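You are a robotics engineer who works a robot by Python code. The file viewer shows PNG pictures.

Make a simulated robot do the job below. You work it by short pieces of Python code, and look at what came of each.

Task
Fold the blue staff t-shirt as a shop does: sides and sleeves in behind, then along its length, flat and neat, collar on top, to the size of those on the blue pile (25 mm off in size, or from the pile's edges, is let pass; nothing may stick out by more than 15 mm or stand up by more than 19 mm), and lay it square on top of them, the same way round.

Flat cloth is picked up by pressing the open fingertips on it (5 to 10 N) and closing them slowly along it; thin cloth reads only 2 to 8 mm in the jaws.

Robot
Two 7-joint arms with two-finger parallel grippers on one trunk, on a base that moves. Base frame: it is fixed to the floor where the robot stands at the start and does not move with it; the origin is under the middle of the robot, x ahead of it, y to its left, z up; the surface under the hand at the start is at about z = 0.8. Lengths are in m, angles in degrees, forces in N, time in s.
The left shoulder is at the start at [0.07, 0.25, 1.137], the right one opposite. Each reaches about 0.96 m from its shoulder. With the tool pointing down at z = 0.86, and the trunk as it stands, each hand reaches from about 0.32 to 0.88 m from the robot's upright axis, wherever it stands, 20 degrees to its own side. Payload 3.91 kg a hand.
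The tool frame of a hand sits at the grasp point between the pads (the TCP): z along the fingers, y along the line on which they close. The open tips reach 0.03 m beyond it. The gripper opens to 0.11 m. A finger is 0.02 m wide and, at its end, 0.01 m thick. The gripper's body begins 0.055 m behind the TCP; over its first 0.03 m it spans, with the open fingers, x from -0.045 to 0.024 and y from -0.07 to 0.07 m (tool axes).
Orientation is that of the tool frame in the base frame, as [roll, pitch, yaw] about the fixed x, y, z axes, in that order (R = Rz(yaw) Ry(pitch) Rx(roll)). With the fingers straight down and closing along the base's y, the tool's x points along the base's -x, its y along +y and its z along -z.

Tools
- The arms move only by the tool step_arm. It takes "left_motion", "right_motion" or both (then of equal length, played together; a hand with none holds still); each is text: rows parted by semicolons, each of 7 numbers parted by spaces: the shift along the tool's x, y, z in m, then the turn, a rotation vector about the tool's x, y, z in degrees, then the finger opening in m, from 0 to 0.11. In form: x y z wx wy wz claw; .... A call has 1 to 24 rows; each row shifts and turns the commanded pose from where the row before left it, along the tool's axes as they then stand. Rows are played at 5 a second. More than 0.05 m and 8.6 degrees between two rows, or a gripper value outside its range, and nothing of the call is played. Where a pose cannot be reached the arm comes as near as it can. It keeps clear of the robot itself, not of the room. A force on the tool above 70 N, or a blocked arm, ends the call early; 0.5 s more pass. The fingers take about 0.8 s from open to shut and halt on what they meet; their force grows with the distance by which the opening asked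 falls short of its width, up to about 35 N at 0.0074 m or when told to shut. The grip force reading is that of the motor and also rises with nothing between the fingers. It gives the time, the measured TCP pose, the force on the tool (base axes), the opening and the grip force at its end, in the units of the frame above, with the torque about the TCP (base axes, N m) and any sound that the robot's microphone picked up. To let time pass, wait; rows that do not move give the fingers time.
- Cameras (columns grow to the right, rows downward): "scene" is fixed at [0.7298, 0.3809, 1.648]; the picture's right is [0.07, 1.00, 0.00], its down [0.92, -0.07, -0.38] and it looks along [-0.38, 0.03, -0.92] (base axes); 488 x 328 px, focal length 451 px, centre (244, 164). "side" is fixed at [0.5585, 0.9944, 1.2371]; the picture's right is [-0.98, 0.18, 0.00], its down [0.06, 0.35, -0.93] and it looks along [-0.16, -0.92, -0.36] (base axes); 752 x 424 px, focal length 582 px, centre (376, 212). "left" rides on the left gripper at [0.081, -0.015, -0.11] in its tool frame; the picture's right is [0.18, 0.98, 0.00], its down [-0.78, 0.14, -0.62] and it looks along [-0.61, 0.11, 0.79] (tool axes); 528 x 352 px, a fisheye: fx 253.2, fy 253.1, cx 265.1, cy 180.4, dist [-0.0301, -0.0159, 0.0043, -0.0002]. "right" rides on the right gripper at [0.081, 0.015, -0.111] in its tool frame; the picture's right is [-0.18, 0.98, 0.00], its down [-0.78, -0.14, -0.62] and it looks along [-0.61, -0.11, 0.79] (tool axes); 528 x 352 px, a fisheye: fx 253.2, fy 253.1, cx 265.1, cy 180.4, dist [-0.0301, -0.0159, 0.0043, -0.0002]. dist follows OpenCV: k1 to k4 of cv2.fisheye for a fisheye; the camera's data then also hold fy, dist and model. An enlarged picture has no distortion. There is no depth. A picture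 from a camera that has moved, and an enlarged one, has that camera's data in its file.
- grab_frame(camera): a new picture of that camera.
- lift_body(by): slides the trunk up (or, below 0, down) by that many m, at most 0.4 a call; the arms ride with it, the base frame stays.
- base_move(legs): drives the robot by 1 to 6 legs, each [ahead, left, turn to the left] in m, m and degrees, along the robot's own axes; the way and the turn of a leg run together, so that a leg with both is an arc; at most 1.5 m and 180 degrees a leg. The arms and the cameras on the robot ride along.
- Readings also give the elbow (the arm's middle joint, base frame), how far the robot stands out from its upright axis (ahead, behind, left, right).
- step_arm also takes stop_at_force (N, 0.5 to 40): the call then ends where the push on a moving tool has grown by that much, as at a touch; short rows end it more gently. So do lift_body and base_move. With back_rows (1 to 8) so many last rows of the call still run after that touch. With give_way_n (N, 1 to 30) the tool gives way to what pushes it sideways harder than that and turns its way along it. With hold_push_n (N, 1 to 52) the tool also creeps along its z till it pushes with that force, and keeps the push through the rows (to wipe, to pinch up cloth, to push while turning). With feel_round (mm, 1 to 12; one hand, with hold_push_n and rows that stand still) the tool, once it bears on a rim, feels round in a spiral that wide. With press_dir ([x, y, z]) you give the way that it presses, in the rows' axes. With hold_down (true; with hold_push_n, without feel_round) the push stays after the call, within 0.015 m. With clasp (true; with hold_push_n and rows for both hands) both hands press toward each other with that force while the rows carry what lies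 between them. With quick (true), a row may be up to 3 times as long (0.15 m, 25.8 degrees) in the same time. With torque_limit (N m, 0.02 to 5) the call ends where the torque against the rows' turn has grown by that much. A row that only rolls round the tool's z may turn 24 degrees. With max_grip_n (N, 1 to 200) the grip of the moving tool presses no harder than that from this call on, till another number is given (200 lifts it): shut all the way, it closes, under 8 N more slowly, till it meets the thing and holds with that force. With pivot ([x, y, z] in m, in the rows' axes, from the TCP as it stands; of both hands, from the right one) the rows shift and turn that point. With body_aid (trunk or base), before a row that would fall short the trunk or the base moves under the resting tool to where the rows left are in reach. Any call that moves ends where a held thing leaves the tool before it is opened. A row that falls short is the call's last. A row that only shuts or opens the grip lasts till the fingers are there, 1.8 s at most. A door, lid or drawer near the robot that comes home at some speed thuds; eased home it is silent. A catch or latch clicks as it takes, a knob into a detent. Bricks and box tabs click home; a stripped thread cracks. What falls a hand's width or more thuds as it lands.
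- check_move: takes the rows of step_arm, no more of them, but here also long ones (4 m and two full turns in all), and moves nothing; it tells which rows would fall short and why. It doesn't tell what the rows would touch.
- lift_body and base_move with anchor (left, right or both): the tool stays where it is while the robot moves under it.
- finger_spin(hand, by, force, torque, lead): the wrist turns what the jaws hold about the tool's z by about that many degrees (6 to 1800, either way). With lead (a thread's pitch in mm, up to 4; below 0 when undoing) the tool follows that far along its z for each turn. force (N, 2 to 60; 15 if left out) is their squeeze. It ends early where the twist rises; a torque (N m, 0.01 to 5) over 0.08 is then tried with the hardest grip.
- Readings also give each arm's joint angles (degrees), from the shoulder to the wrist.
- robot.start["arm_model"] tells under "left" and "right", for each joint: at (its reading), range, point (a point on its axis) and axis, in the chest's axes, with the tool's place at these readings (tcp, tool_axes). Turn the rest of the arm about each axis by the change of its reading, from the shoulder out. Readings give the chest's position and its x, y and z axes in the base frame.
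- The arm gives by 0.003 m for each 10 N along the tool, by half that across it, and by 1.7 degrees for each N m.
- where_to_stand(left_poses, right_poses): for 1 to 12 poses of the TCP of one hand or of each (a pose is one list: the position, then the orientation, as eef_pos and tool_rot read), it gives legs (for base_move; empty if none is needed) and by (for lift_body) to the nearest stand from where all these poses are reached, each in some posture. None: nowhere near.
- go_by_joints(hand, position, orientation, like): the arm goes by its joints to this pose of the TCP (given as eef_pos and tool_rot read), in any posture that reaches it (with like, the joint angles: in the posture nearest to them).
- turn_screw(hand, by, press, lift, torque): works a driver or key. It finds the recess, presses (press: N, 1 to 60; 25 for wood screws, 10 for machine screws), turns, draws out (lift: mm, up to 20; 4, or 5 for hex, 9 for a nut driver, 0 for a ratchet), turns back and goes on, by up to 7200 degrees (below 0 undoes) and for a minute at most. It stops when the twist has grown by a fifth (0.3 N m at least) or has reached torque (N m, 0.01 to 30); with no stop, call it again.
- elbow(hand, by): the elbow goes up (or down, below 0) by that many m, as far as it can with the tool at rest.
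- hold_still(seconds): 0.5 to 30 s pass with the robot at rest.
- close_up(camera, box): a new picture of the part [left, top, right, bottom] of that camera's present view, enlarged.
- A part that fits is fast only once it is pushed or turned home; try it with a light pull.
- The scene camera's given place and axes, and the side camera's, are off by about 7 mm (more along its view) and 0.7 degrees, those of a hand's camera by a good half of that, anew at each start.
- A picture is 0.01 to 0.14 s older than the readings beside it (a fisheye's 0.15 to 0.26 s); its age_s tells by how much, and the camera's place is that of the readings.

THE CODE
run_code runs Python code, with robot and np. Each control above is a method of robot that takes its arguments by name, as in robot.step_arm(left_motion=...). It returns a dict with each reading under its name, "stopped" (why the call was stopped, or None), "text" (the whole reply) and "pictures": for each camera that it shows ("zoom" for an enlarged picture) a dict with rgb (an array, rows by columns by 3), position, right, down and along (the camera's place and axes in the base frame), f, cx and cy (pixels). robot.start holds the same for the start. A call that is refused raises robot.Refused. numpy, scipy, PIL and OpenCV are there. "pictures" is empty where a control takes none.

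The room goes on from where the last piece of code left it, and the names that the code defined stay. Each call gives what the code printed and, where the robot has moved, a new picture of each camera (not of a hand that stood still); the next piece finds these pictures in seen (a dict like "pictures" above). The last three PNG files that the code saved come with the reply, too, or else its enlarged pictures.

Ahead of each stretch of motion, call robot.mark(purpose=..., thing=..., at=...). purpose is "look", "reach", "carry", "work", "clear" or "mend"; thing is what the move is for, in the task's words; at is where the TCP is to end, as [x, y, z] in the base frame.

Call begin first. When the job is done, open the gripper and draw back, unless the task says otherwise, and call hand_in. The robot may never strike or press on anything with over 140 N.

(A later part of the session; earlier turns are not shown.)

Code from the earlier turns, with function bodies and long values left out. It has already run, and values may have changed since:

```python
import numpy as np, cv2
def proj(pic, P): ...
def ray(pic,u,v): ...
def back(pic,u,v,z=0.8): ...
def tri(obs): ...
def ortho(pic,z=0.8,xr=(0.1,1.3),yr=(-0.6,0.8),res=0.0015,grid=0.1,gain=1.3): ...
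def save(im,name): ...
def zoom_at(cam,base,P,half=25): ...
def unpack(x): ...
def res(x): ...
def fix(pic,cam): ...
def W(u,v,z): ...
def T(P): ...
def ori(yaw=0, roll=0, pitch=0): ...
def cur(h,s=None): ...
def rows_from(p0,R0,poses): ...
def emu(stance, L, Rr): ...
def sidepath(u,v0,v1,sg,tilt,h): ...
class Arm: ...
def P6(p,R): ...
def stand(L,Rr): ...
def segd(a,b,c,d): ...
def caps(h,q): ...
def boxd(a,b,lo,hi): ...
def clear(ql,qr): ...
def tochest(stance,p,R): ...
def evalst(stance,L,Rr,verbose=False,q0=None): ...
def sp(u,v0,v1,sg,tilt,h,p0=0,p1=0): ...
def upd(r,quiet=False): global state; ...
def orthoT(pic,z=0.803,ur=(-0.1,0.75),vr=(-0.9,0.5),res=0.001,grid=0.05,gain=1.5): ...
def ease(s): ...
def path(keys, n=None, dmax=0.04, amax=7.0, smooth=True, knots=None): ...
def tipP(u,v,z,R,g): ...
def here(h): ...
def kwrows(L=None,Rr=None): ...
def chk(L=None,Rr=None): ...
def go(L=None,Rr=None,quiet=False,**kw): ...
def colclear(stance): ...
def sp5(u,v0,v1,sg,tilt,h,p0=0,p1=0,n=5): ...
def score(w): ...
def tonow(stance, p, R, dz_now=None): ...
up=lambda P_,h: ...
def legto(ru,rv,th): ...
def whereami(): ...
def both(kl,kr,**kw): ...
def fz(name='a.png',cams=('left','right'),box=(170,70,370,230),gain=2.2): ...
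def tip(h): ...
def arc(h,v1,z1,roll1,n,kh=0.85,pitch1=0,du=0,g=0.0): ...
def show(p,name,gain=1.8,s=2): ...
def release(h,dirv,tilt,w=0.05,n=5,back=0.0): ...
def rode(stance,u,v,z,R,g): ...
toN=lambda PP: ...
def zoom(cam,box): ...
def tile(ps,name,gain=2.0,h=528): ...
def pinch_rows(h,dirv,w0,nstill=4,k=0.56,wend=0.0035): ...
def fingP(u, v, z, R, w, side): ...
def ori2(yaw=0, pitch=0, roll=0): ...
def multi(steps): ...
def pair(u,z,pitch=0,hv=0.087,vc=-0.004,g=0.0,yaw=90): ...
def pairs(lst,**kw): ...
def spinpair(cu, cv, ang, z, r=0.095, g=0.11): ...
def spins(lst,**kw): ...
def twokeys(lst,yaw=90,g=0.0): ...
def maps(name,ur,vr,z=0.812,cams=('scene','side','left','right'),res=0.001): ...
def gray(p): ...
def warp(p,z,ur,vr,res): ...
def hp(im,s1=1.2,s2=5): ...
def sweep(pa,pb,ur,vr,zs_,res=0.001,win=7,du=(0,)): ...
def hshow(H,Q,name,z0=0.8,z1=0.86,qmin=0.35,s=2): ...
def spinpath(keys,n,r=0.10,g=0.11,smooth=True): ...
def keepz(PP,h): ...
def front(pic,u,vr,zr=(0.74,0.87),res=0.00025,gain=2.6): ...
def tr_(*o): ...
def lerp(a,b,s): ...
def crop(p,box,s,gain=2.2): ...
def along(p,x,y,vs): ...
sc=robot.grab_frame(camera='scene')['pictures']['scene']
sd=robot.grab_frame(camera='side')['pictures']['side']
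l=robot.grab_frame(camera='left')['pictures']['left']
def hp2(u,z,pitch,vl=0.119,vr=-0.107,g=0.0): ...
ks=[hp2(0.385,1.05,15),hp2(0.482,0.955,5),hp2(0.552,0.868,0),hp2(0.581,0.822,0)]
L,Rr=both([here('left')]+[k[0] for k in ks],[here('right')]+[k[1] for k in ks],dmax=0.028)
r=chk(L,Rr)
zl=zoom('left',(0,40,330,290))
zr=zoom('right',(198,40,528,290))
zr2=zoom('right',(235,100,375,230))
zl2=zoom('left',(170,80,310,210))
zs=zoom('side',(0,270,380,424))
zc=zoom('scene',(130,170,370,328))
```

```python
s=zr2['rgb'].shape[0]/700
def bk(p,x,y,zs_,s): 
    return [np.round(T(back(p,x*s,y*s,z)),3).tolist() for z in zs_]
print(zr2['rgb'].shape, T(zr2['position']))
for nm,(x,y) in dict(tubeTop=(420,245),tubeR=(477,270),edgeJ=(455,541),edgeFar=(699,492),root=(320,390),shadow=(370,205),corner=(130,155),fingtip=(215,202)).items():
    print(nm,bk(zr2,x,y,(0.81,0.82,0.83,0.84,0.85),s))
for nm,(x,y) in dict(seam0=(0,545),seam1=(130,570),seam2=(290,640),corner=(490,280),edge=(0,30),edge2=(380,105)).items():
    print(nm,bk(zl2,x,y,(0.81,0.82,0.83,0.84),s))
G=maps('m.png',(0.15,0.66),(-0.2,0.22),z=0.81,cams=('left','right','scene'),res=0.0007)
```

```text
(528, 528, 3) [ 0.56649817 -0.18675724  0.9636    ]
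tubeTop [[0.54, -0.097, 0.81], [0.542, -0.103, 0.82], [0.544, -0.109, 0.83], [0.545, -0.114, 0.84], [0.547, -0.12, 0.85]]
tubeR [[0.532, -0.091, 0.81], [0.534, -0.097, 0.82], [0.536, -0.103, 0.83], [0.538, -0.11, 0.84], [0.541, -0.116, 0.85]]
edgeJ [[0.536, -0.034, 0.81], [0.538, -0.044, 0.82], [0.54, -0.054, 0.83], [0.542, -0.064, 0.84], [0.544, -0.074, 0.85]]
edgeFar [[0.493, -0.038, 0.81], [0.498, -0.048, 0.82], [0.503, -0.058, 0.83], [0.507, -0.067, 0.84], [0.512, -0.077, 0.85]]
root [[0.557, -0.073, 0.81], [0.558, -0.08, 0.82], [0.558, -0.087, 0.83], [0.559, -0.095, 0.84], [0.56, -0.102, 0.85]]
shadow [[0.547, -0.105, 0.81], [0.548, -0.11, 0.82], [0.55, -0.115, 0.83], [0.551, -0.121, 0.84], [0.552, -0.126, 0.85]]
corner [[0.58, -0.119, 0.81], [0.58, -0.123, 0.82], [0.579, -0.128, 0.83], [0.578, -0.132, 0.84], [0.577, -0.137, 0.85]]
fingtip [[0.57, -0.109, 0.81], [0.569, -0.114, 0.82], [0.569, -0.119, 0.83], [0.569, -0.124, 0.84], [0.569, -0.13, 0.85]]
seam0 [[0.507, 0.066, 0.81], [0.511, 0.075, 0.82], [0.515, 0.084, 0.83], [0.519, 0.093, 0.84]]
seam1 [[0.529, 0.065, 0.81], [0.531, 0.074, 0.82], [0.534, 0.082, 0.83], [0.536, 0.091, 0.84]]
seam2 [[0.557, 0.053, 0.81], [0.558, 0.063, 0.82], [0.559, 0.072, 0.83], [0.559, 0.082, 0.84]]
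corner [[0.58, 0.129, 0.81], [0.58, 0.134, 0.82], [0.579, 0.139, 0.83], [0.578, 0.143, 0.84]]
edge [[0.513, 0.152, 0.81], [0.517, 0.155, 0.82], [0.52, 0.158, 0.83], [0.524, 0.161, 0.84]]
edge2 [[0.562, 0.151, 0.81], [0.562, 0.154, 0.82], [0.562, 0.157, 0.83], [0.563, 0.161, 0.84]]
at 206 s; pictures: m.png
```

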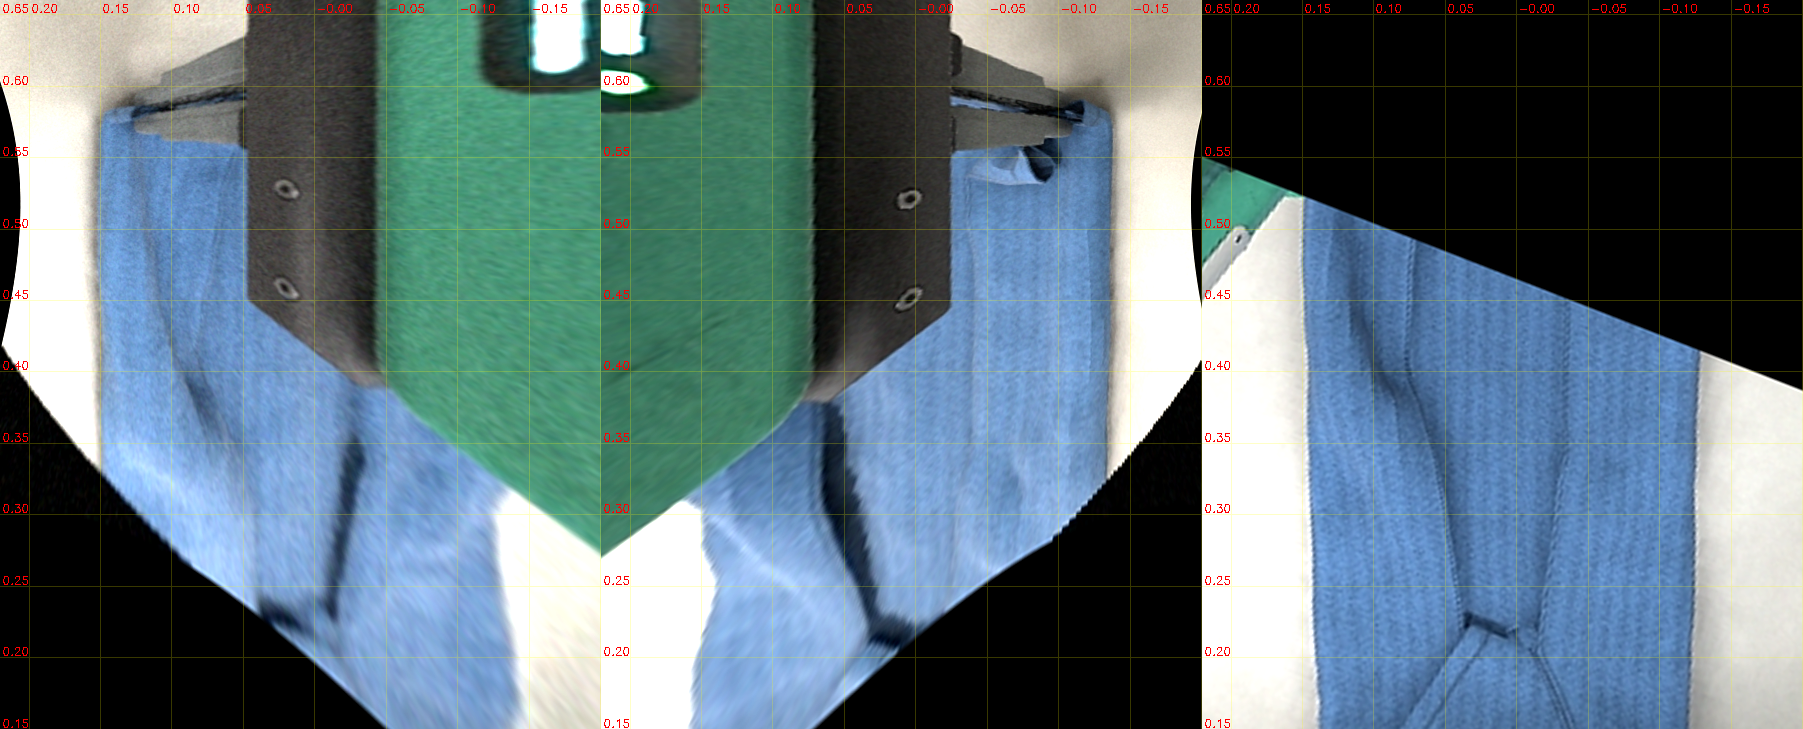

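```python
R_=ori2(90,0); w=0.014
uf=0.5805+0.0021   # far finger's inner face
def rp(uf,v,z,w): return fingP(uf,v,z,R_,w,-1)
p0=here('right'); p0=(p0[0],p0[1],0.0043)
a=rp(uf+0.002,-0.1064,0.8195,w)
print(T(a[0]))
rows=[a,a]+path([a,rp(uf+0.002,-0.058,0.8185,w)],n=7)
r=chk(None,rows)
robot.mark(purpose='mend',thing='blue staff t-shirt',at=list(map(float,rows[-1][0])))
go(None,rows)
zr2=zoom('right',(215,70,395,230)); zl2=zoom('left',(150,70,330,230))
tile([zl2,zr2],'b.png',gain=2.4,h=700)
```

```text
[ 0.5776 -0.1064  0.8495]
every row is in reach
t 208.2 stopped None
  left tip uvz [0.5814 0.1194 0.8226] F [-0.3, 0.1, 0.1] w 0.0041 gf 35.1 q [67.2, 10.7, -84.0, 45.2, 72.4, -75.3, -54.4]
  right tip uvz [ 0.5782 -0.0583  0.819 ] F [0.1, -0.1, -0.1] w 0.0143 gf 0.3 q [67.2, 5.0, -84.6, 41.1, 72.2, -74.7, -52.8]
at 208 s; pictures: scene, right, side, b.png
```

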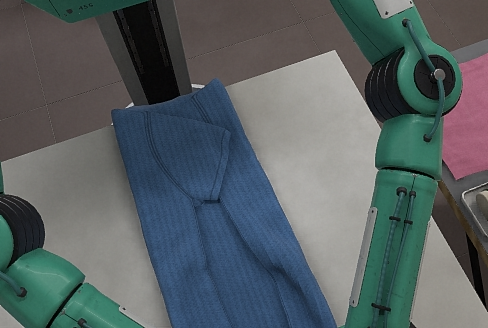

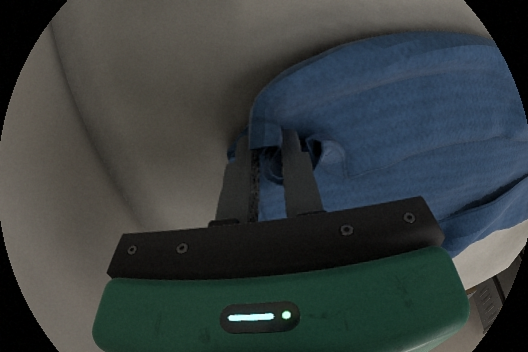

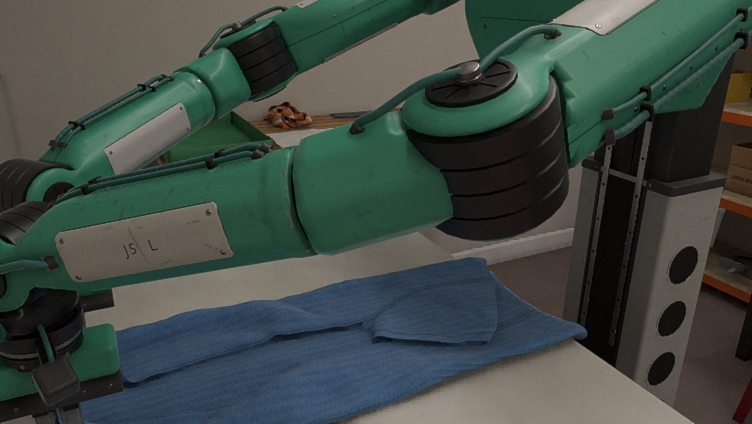

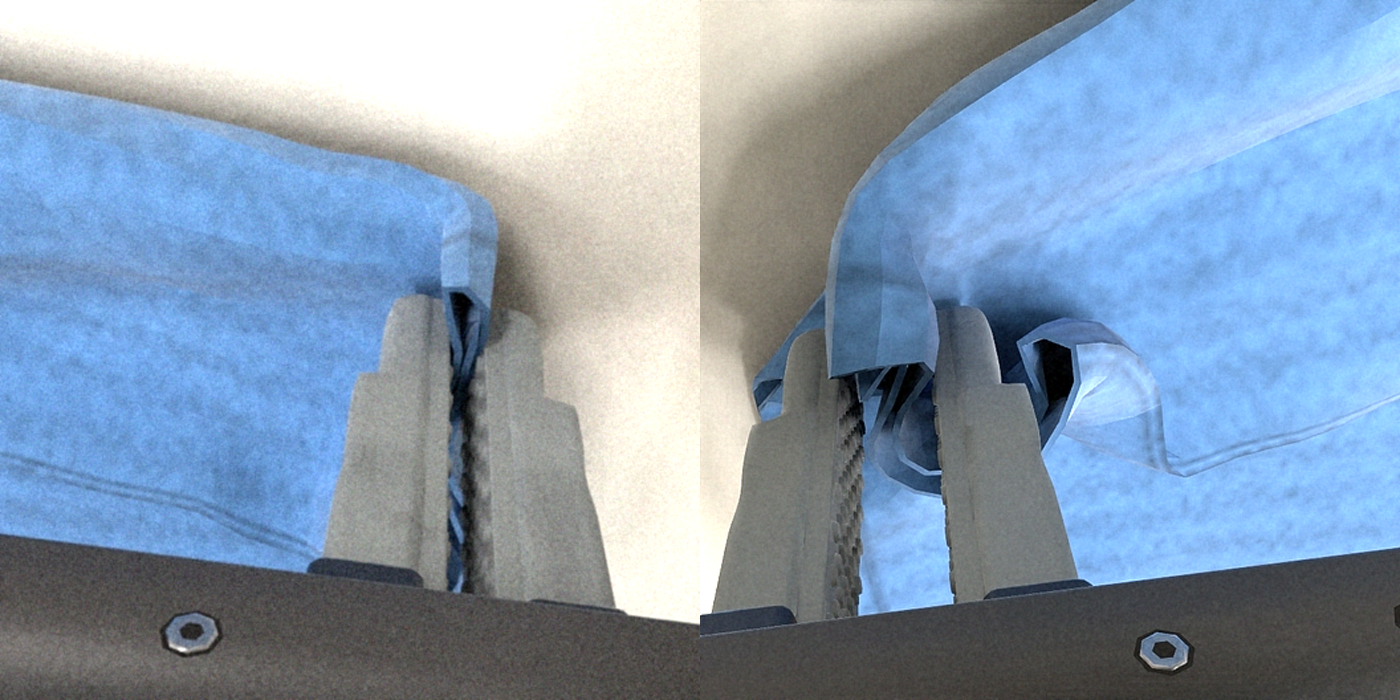

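```python
G=maps('m.png',(0.15,0.66),(-0.2,0.22),z=0.81,cams=('left','right','scene'),res=0.0007)
zr2=zoom('right',(210,110,360,230))
tile([zr2],'b.png',gain=3.0,h=900)
```

```text
at 208 s; pictures: m.png, b.png
```

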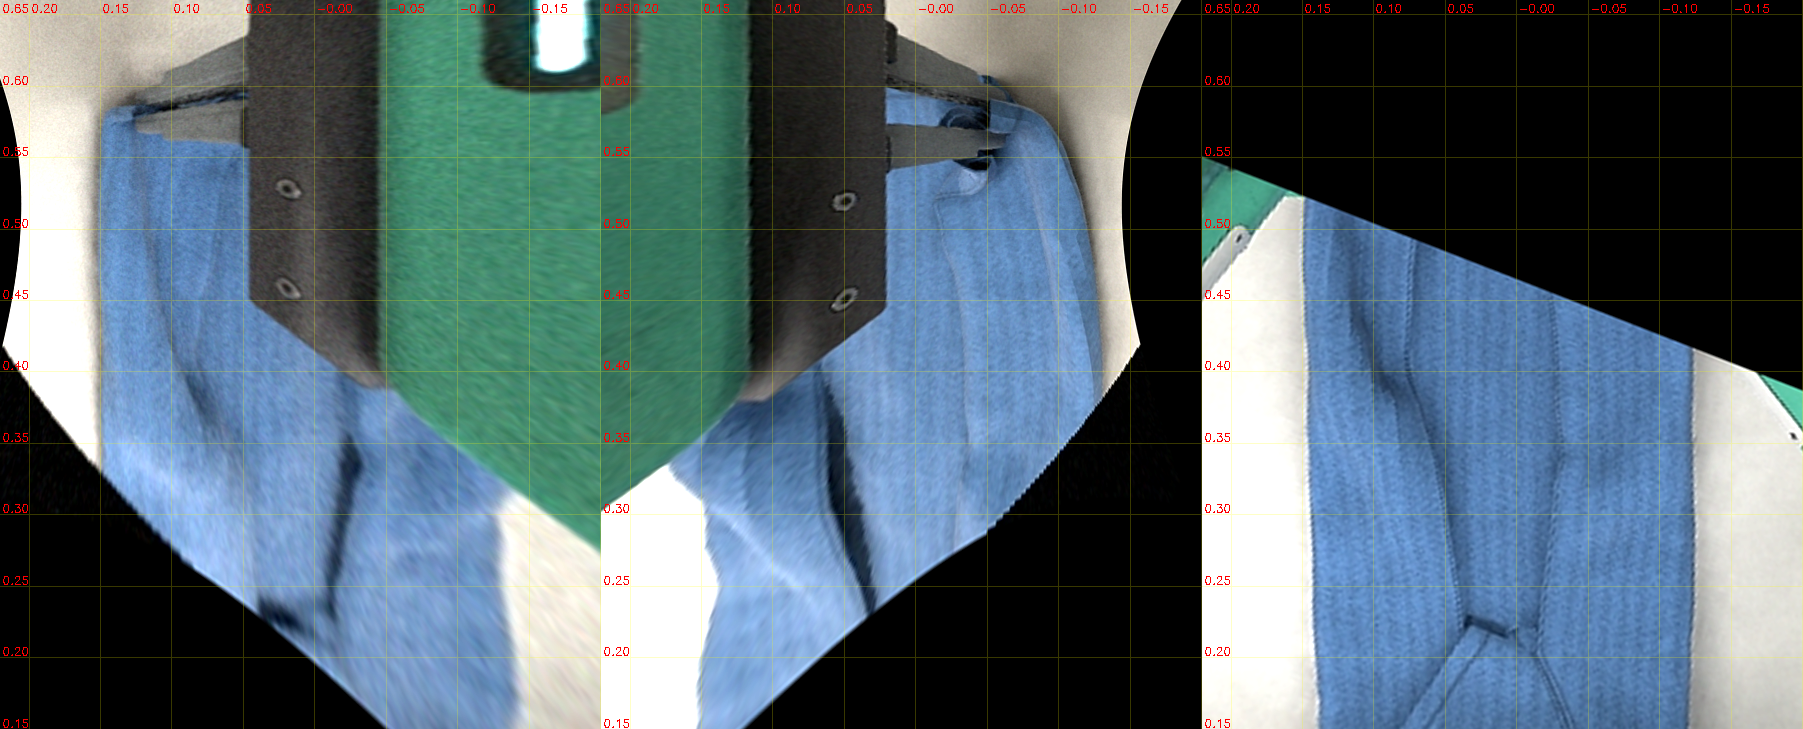

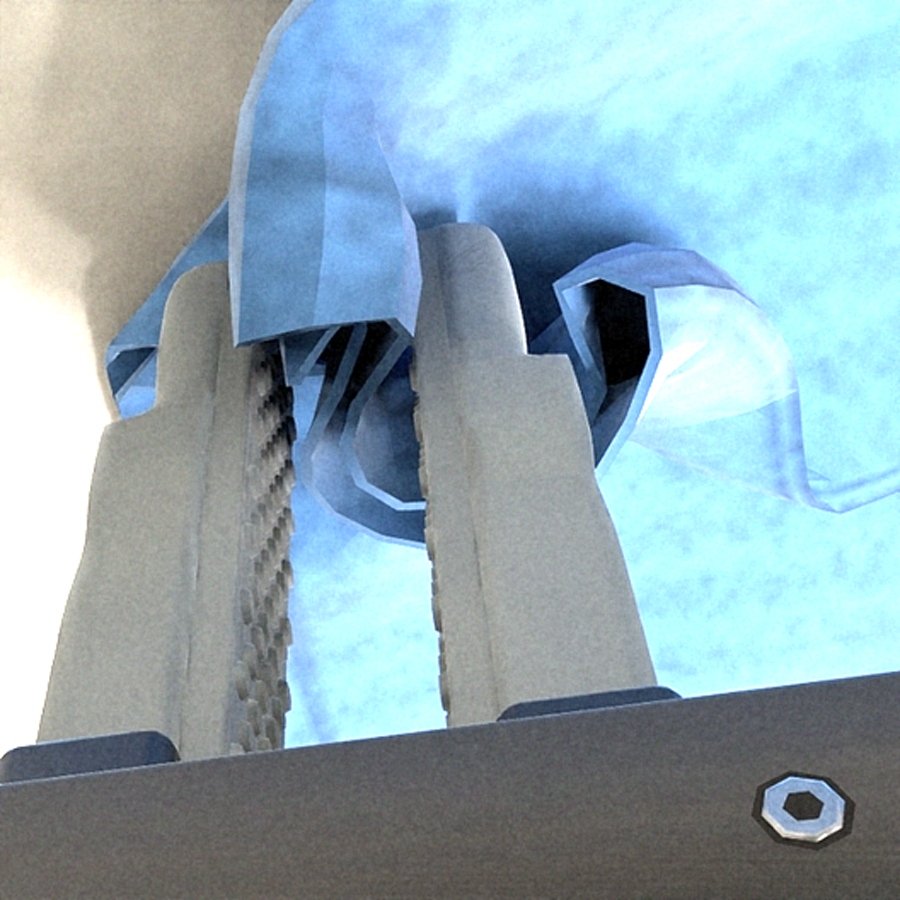

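```python
c=tip('right'); a=tipP(c[0]+0.002,c[1],0.8195,R_,0.0)
rows=[a,a,a]+path([a,tipP(0.584,-0.111,0.8205,R_,0.0)],n=6)
r=chk(None,rows)
robot.mark(purpose='mend',thing='blue staff t-shirt',at=list(map(float,rows[-1][0])))
go(None,rows)
zr2=zoom('right',(215,70,395,230)); zl2=zoom('left',(150,70,330,230))
tile([zl2,zr2],'b.png',gain=2.4,h=700)
G=maps('m.png',(0.15,0.66),(-0.2,0.22),z=0.81,cams=('left','right','scene'),res=0.0007)
```

```text
every row is in reach
t 210.4 stopped None
  left tip uvz [0.5812 0.1186 0.8224] F [0.6, -2.0, -0.3] w 0.0041 gf 34.8 q [67.1, 10.8, -84.0, 45.3, 72.5, -75.2, -54.3]
  right tip uvz [ 0.5845 -0.1104  0.82  ] F [-1.1, 2.2, -0.1] w 0.0049 gf 8.6 q [66.8, 10.4, -83.0, 43.8, 72.3, -75.1, -55.8]
at 210 s; pictures: scene, right, side, b.png, m.png
```

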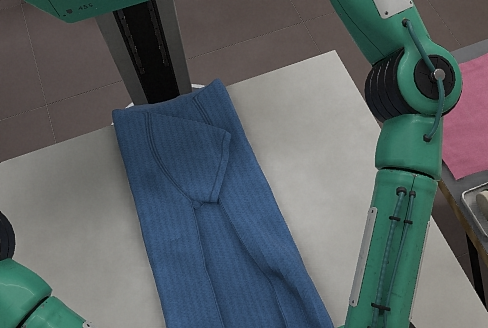

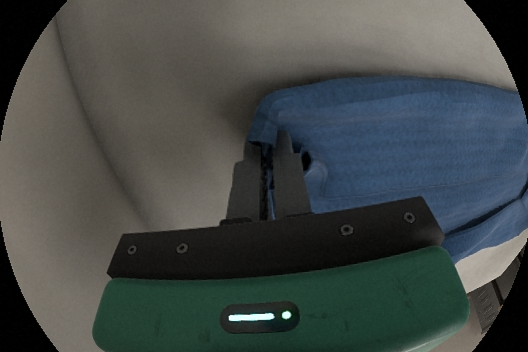

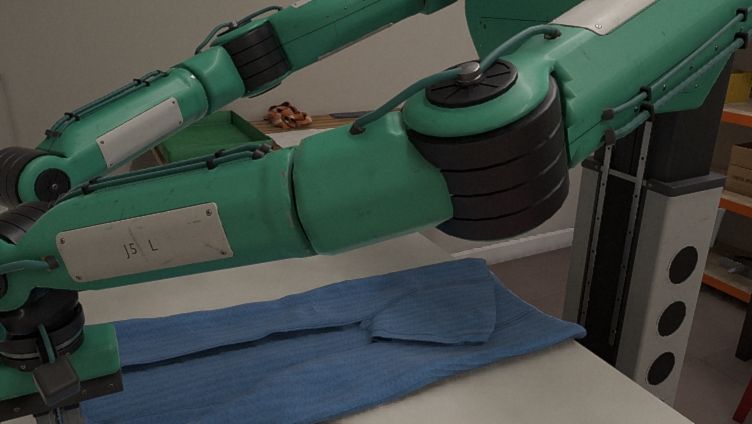

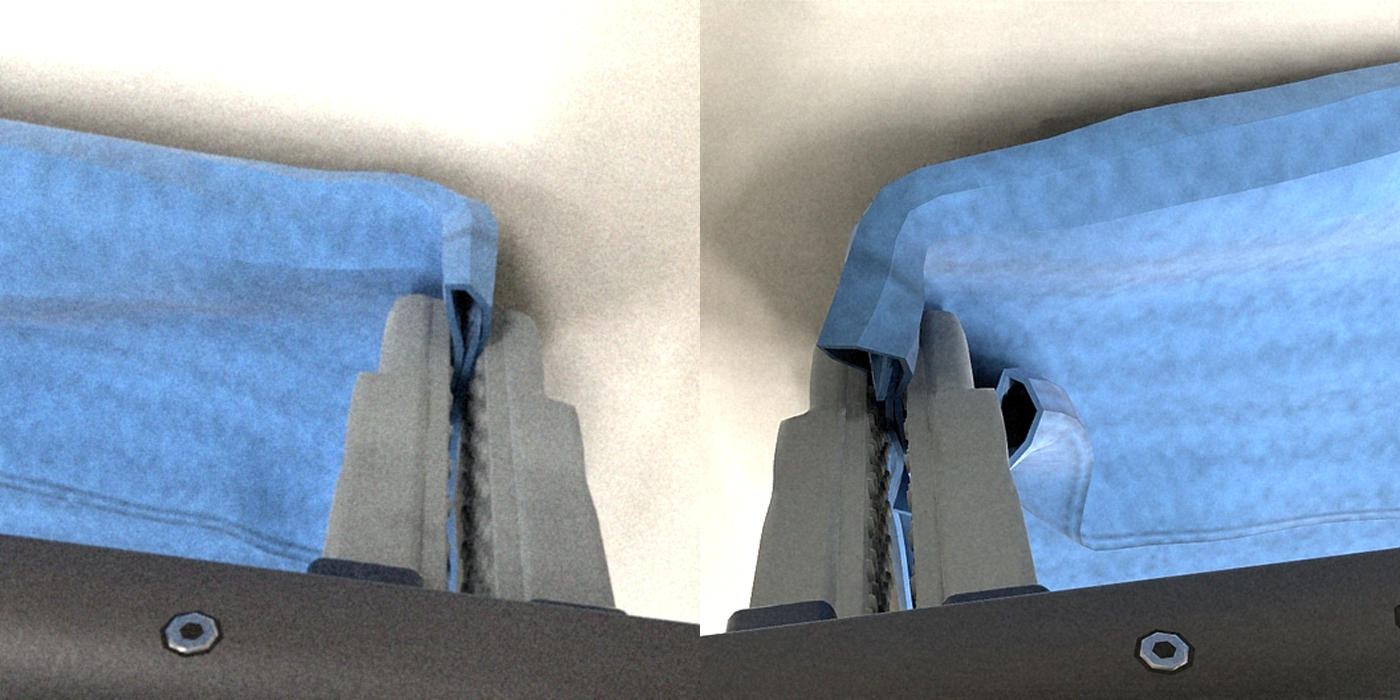

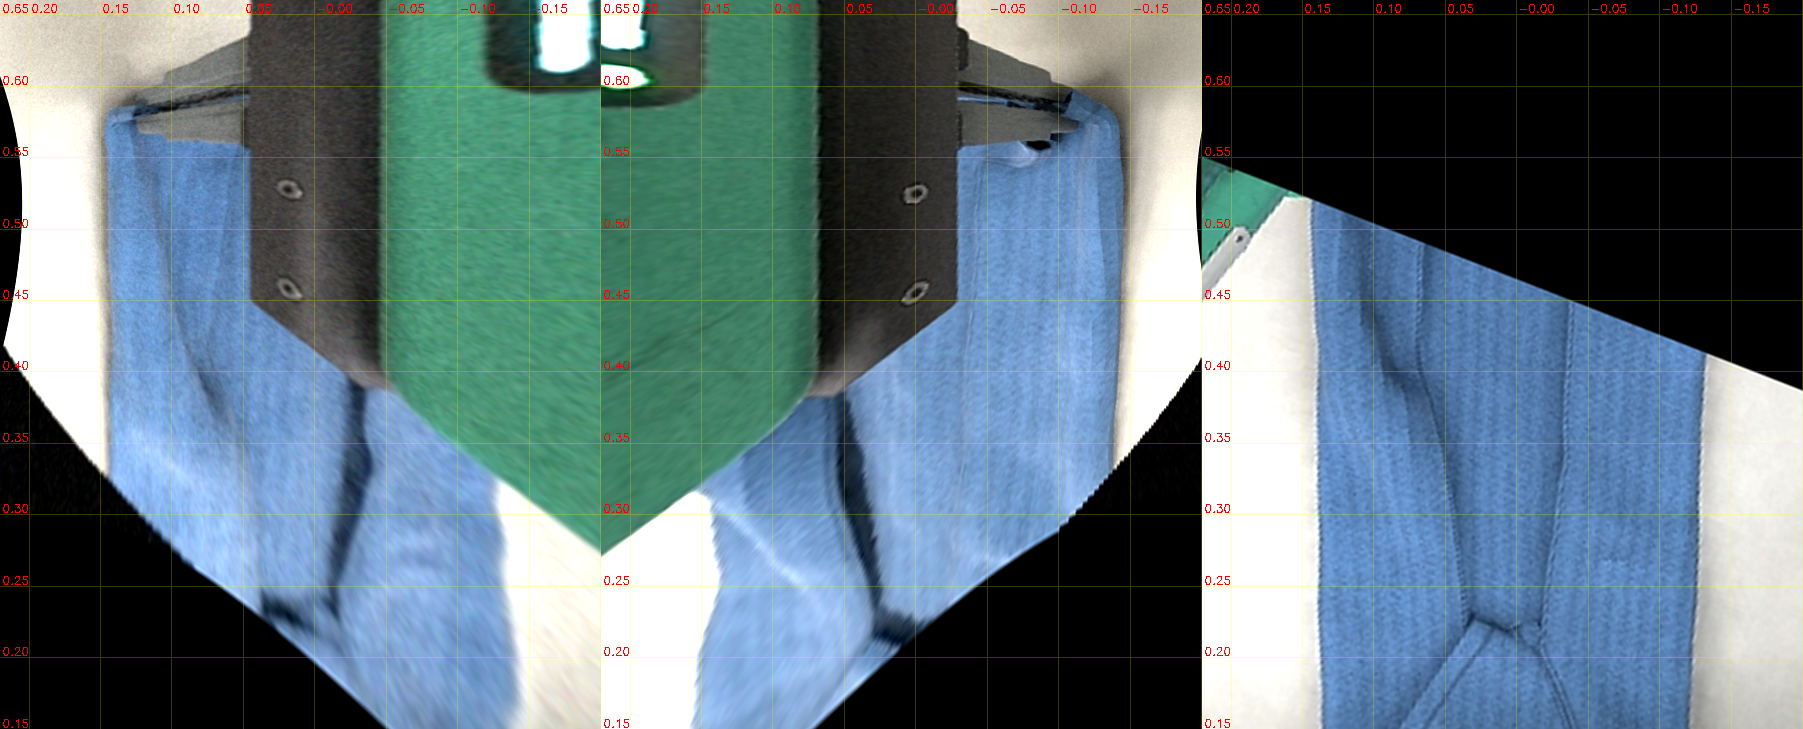

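```python
RL=ori2(-90,0); RR_=ori2(90,0)
tl=tip('left'); tr=tip('right')
def rel(t,R,dv,u2,v2):
    o=[tipP(t[0]+0.004,t[1]+dv,t[2],R,0.012),tipP(t[0]+0.010,t[1]+dv,t[2],R,0.024),tipP(t[0]+0.015,t[1]+dv,t[2]+0.001,R,0.034),tipP(t[0]+0.015,t[1]+dv,t[2]+0.004,R,0.034)]
    return o+path([o[-1],tipP(t[0]+0.012,t[1]+dv,0.862,R,0.034),tipP(u2,v2,0.89,R,0.04)],n=6)
L=rel(tl,RL,0.0,0.55,0.125); Rr=rel(tr,RR_,0.002,0.56,-0.10)
r=chk(L,Rr)
robot.mark(purpose='mend',thing='blue staff t-shirt',at=list(map(float,(L[-1][0]+Rr[-1][0])/2)))
go(L,Rr)
G=maps('m.png',(0.15,0.66),(-0.2,0.22),z=0.81,cams=('left','right','scene'),res=0.0007)
zr2=zoom('right',(190,60,400,230)); zl2=zoom('left',(130,60,340,230))
tile([zl2,zr2],'b.png',gain=2.4,h=700)
```

```text
every row is in reach
t 212.9 stopped None
  left tip uvz [0.5505 0.1258 0.8897] F [-0.2, -0.4, 0.6] w 0.0392 gf 0.2 q [70.5, 19.3, -83.6, 63.7, 73.3, -81.5, -45.3]
  right tip uvz [ 0.5596 -0.1006  0.8906] F [0.3, 0.3, -0.1] w 0.04 gf 0.1 q [70.9, 16.5, -83.5, 60.2, 73.1, -81.6, -46.1]
at 213 s; pictures: scene, right, left, side, m.png, b.png
```

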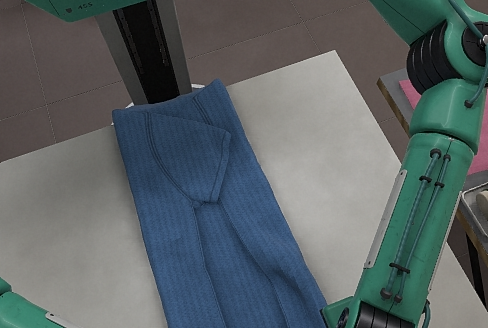

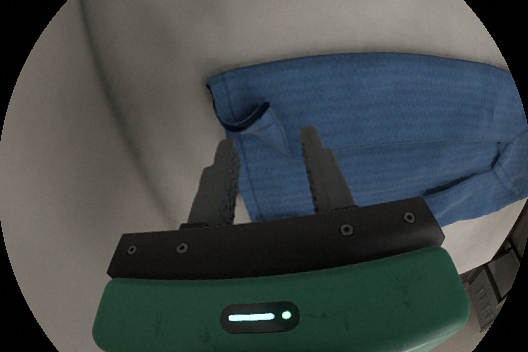

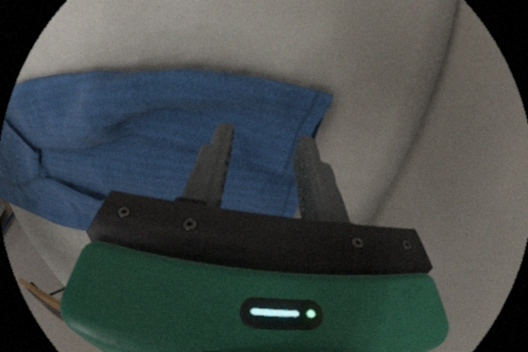

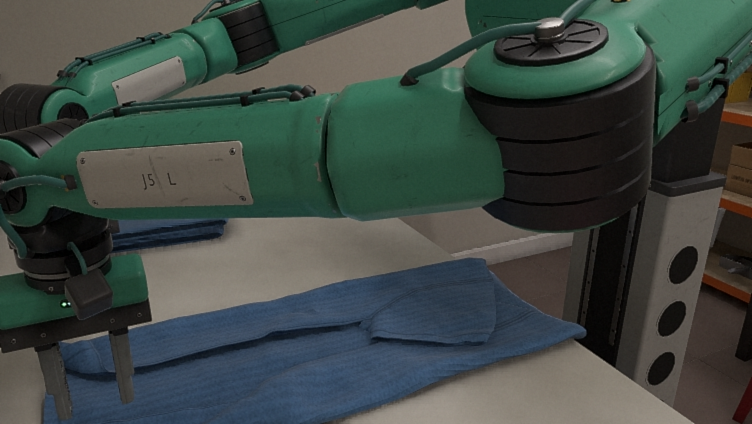

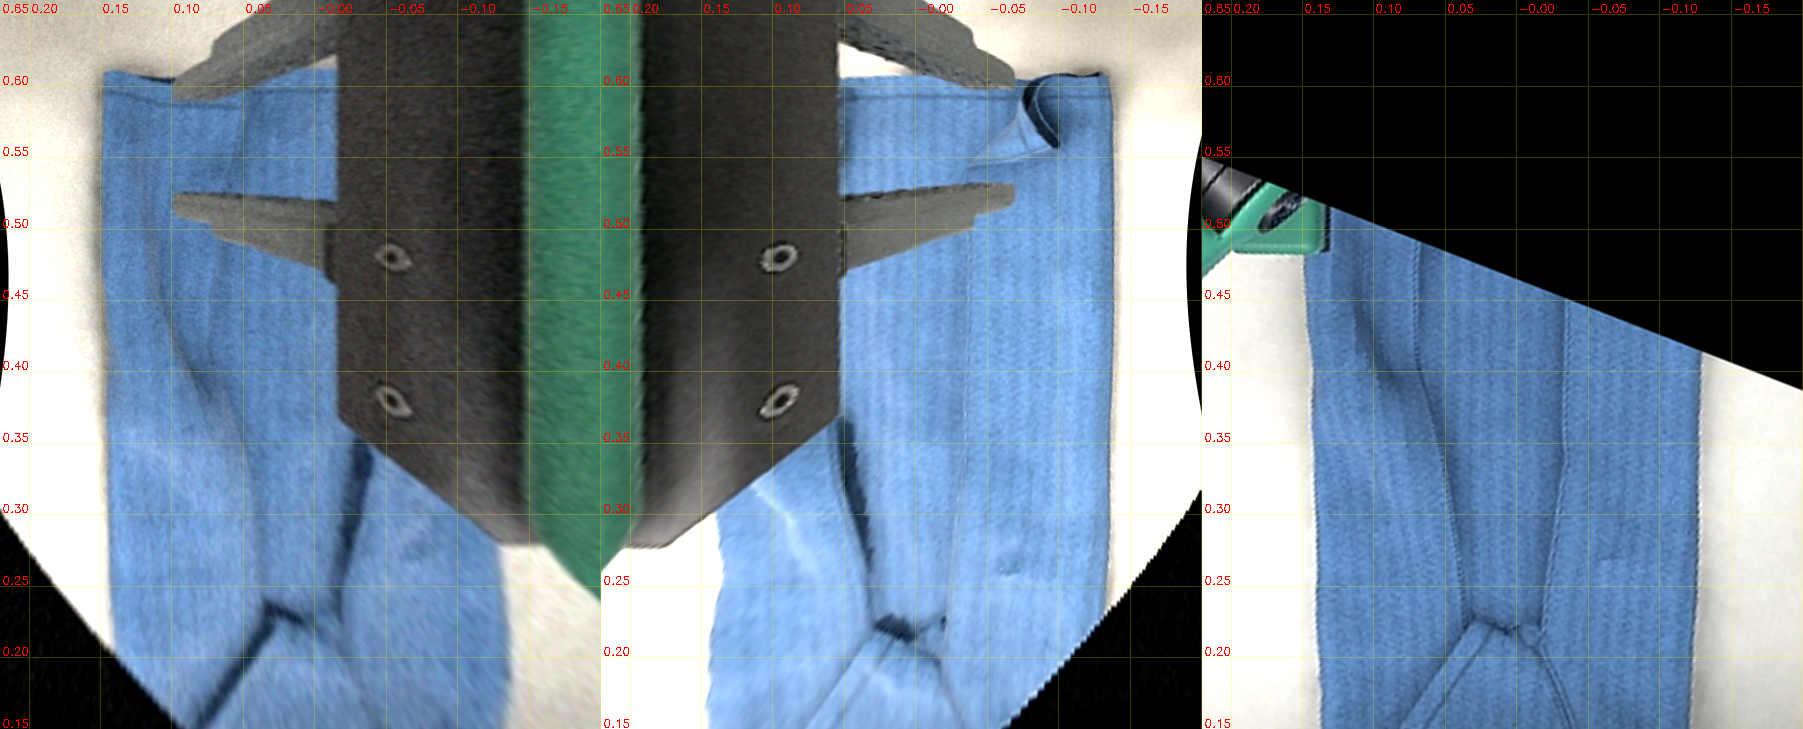

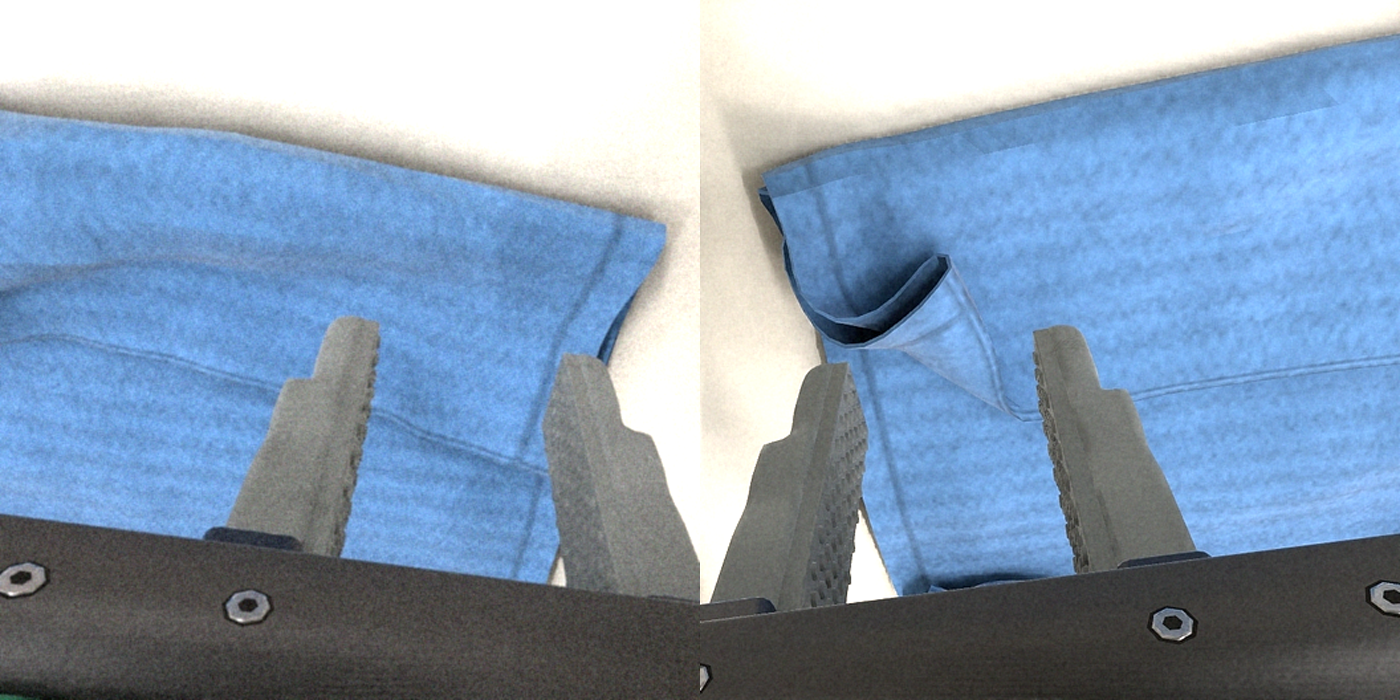

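```python
zs=zoom('side',(20,320,150,424)); zsf=fix(zs,'side')
zr2=zoom('right',(195,60,325,180)); zl3=zoom('left',(230,70,360,230))
print(zs['rgb'].shape,zr2['rgb'].shape,zl3['rgb'].shape)
tile([zs,zr2,zl3],'b.png',gain=2.6,h=560)
sc=fix(G['scene'],'scene')
H,Q,d,m=sweep(G['left'],sc,(0.25,0.5),(0.02,0.16),np.arange(0.798,0.85,0.002),du=(-0.004,-0.002,0,0.002,0.004))
print(d,m); hshow(H,Q,'h.png',s=3)
```

```text
(424, 752, 3) (528, 528, 3) (528, 528, 3)
-0.004 0.6185545
at 213 s; pictures: h.png
```

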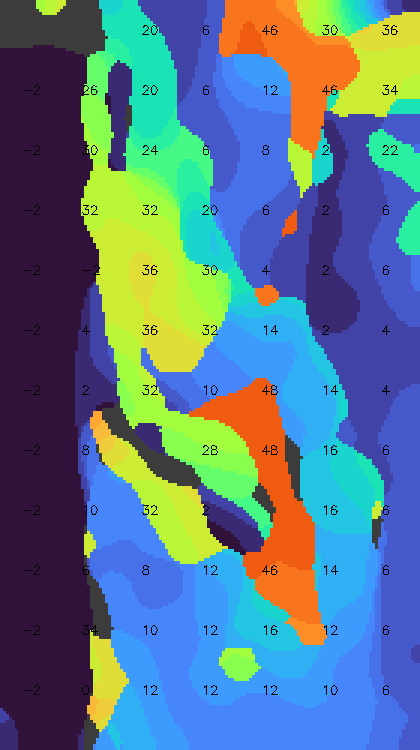

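```python
tile([zs,zr2,zl3],'b.png',gain=2.6,h=528)
```

```text
at 213 s; pictures: b.png
```

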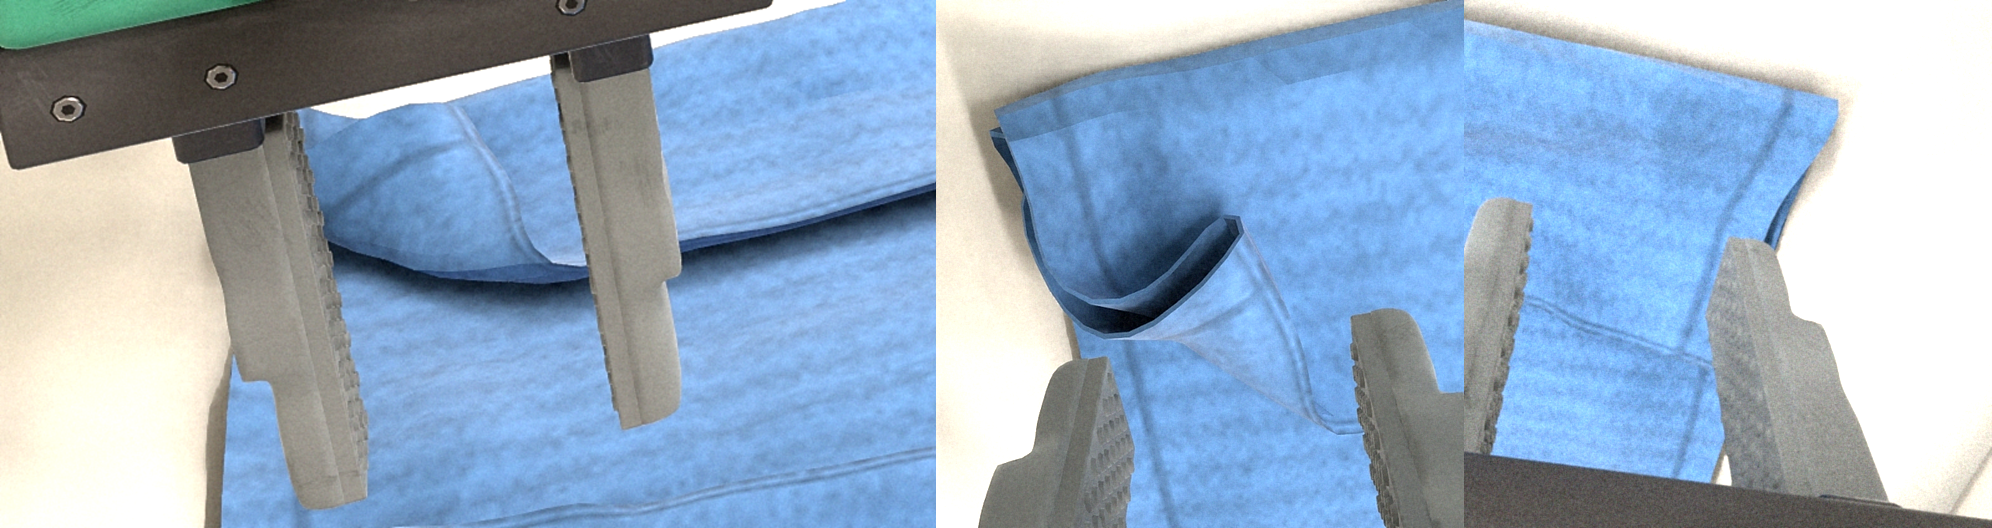

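```python
k=424/528
print('tip',tr_((zsf,453*k,104*k),(zr2,302,218)))
print('stitch',tr_((zsf,478*k,143*k),(zr2,326,278)))
print('kink',tr_((zsf,548*k,262*k),(zr2,386,422)))
print('hemcurl',tr_((zsf,355*k,118*k),(zr2,235,325)))
for nm,(x,y) in dict(corner=(1838-1464,102),flapcorner=(1712-1464,365),seam=(1530-1464,300),stitch=(1690-1464,352)).items(): print(nm,bk(zl3,x,y,(0.805,0.81,0.82),1))
for nm,(x,y) in dict(corner=(58,108),hemmid=(175,500)).items(): print(nm,bk(zr2,x,y,(0.805,0.81,0.82),1))
print('Lstitch',tr_((zsf,5,5),(zl3,226,352))[0]*0)
print(robot.start['arm_model']['left'].keys() if isinstance(robot.start['arm_model']['left'],dict) else robot.start['arm_model']['left'])
print([ (j['range']) for j in robot.start['arm_model']['left']['joints']] if isinstance(robot.start['arm_model']['left'],dict) and 'joints' in robot.start['arm_model']['left'] else '')
```

```text
tip (array([ 0.5579, -0.1052,  0.8244]), [[8.0, -1.6], [-9.7, 2.3]])
stitch (array([ 0.5539, -0.0886,  0.8218]), [[5.2, -1.1], [-6.1, 1.4]])
kink (array([ 0.5429, -0.0406,  0.8149]), [[0.8, -0.3], [-0.9, 0.2]])
hemcurl (array([ 0.5773, -0.0872,  0.8366]), [[9.8, -1.1], [-11.0, 2.7]])
corner [[0.612, 0.146, 0.805], [0.61, 0.147, 0.81], [0.607, 0.15, 0.82]]
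flapcorner [[0.599, 0.042, 0.805], [0.598, 0.046, 0.81], [0.595, 0.053, 0.82]]
seam [[0.528, 0.059, 0.805], [0.528, 0.062, 0.81], [0.529, 0.069, 0.82]]
stitch [[0.59, 0.047, 0.805], [0.589, 0.051, 0.81], [0.586, 0.058, 0.82]]
corner [[0.608, -0.134, 0.805], [0.607, -0.135, 0.81], [0.604, -0.137, 0.82]]
hemmid [[0.61, -0.017, 0.805], [0.609, -0.021, 0.81], [0.606, -0.028, 0.82]]
Lstitch [0. 0. 0.]
dict_keys(['at', 'range', 'point', 'axis', 'slides', 'tcp', 'tool_axes'])
at 213 s; pictures: none, as the robot has not moved
```

```python
RL0=ori2(0,0,0)
R1=ori2(80,0)
kr=[here('right'),tipP(0.522,-0.108,0.845,ori2(85,0),0.0),tipP(0.520,-0.104,0.816,R1,0.0)]
Rr=path(kr,n=7)+path([kr[-1],tipP(0.565,-0.078,0.8145,R1,0.0),tipP(0.612,-0.042,0.814,R1,0.0)],n=9)
Rr+=path([Rr[-1],tipP(0.612,-0.045,0.84,R1,0.01),tipP(0.585,-0.11,0.885,ori2(50,0),0.045)],n=7)
L=path([here('left'),tipP(0.515,0.125,0.885,ori2(-30,0),0.05),tipP(0.505,0.105,0.87,RL0,0.05)],n=len(Rr))
r=chk(L,Rr)
if 'every row' in r['text']:
    robot.mark(purpose='mend',thing='blue staff t-shirt',at=list(map(float,Rr[15][0])))
    go(L,Rr)
    G=maps('m.png',(0.15,0.66),(-0.2,0.22),z=0.81,cams=('left','right','scene'),res=0.0007)
    zr2=zoom('right',(150,40,400,230)); zl2=zoom('left',(130,40,380,230))
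    tile([zl2,zr2],'b.png',gain=2.4,h=700)
```

```text
right hand would fall short: row 16 (row 16: the arm is stretched; short by 0.007 m and 0.0 degrees; another posture of the arm reaches the last pose; with body_aid the robot looks for a place from which the rows are in reach)
at 213 s; pictures: scene, side
```

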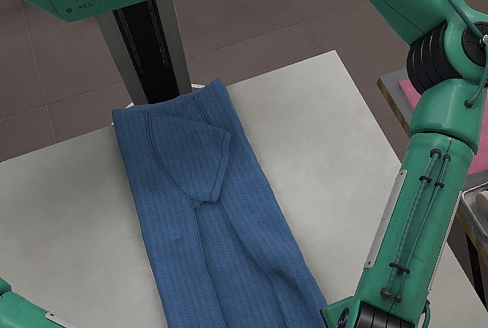

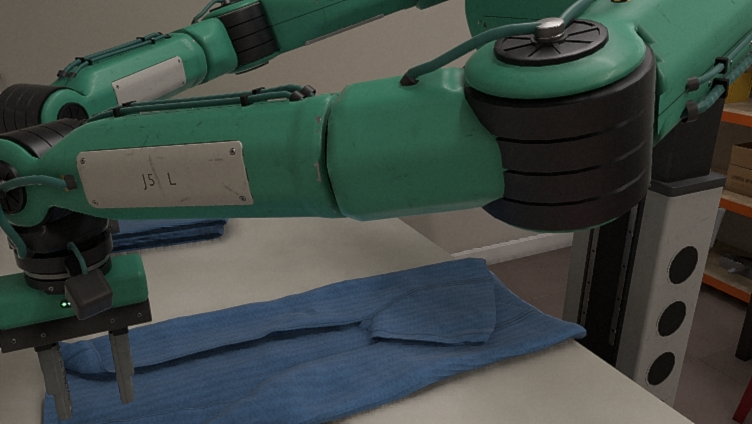

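```python
kr=[here('right'),tipP(0.522,-0.108,0.845,ori2(85,2),0.0),tipP(0.520,-0.104,0.8165,ori2(80,3),0.0)]
Rr=path(kr,n=7)+path([kr[-1],tipP(0.565,-0.078,0.815,ori2(80,5),0.0),tipP(0.614,-0.042,0.815,ori2(80,7),0.0)],n=9)
Rr+=path([Rr[-1],tipP(0.614,-0.045,0.84,ori2(80,7),0.01),tipP(0.585,-0.11,0.885,ori2(50,3),0.045)],n=7)
L=path([here('left'),tipP(0.515,0.125,0.885,ori2(-30,0),0.05),tipP(0.505,0.105,0.87,RL0,0.05)],n=len(Rr))
r=chk(L,Rr)
if 'every row' in r['text']:
    robot.mark(purpose='mend',thing='blue staff t-shirt',at=list(map(float,Rr[15][0])))
    go(L,Rr)
    G=maps('m.png',(0.15,0.66),(-0.2,0.22),z=0.81,cams=('left','right','scene'),res=0.0007)
    zr2=zoom('right',(150,40,400,230)); zl2=zoom('left',(130,40,380,230))
    tile([zl2,zr2],'b.png',gain=2.4,h=700)
```

```text
every row is in reach
t 217.9 stopped None
  left tip uvz [0.5046 0.1045 0.8704] F [-0.4, 0.4, 0.6] w 0.0483 gf 0.1 q [63.5, 20.7, -77.3, 73.2, 65.3, -85.0, 50.8]
  right tip uvz [ 0.5847 -0.1093  0.8853] F [0.2, 0.0, -0.1] w 0.0454 gf 0.1 q [69.5, 15.2, -80.3, 56.0, 68.7, -79.8, -9.2]
at 218 s; pictures: scene, right, left, side, m.png, b.png
```

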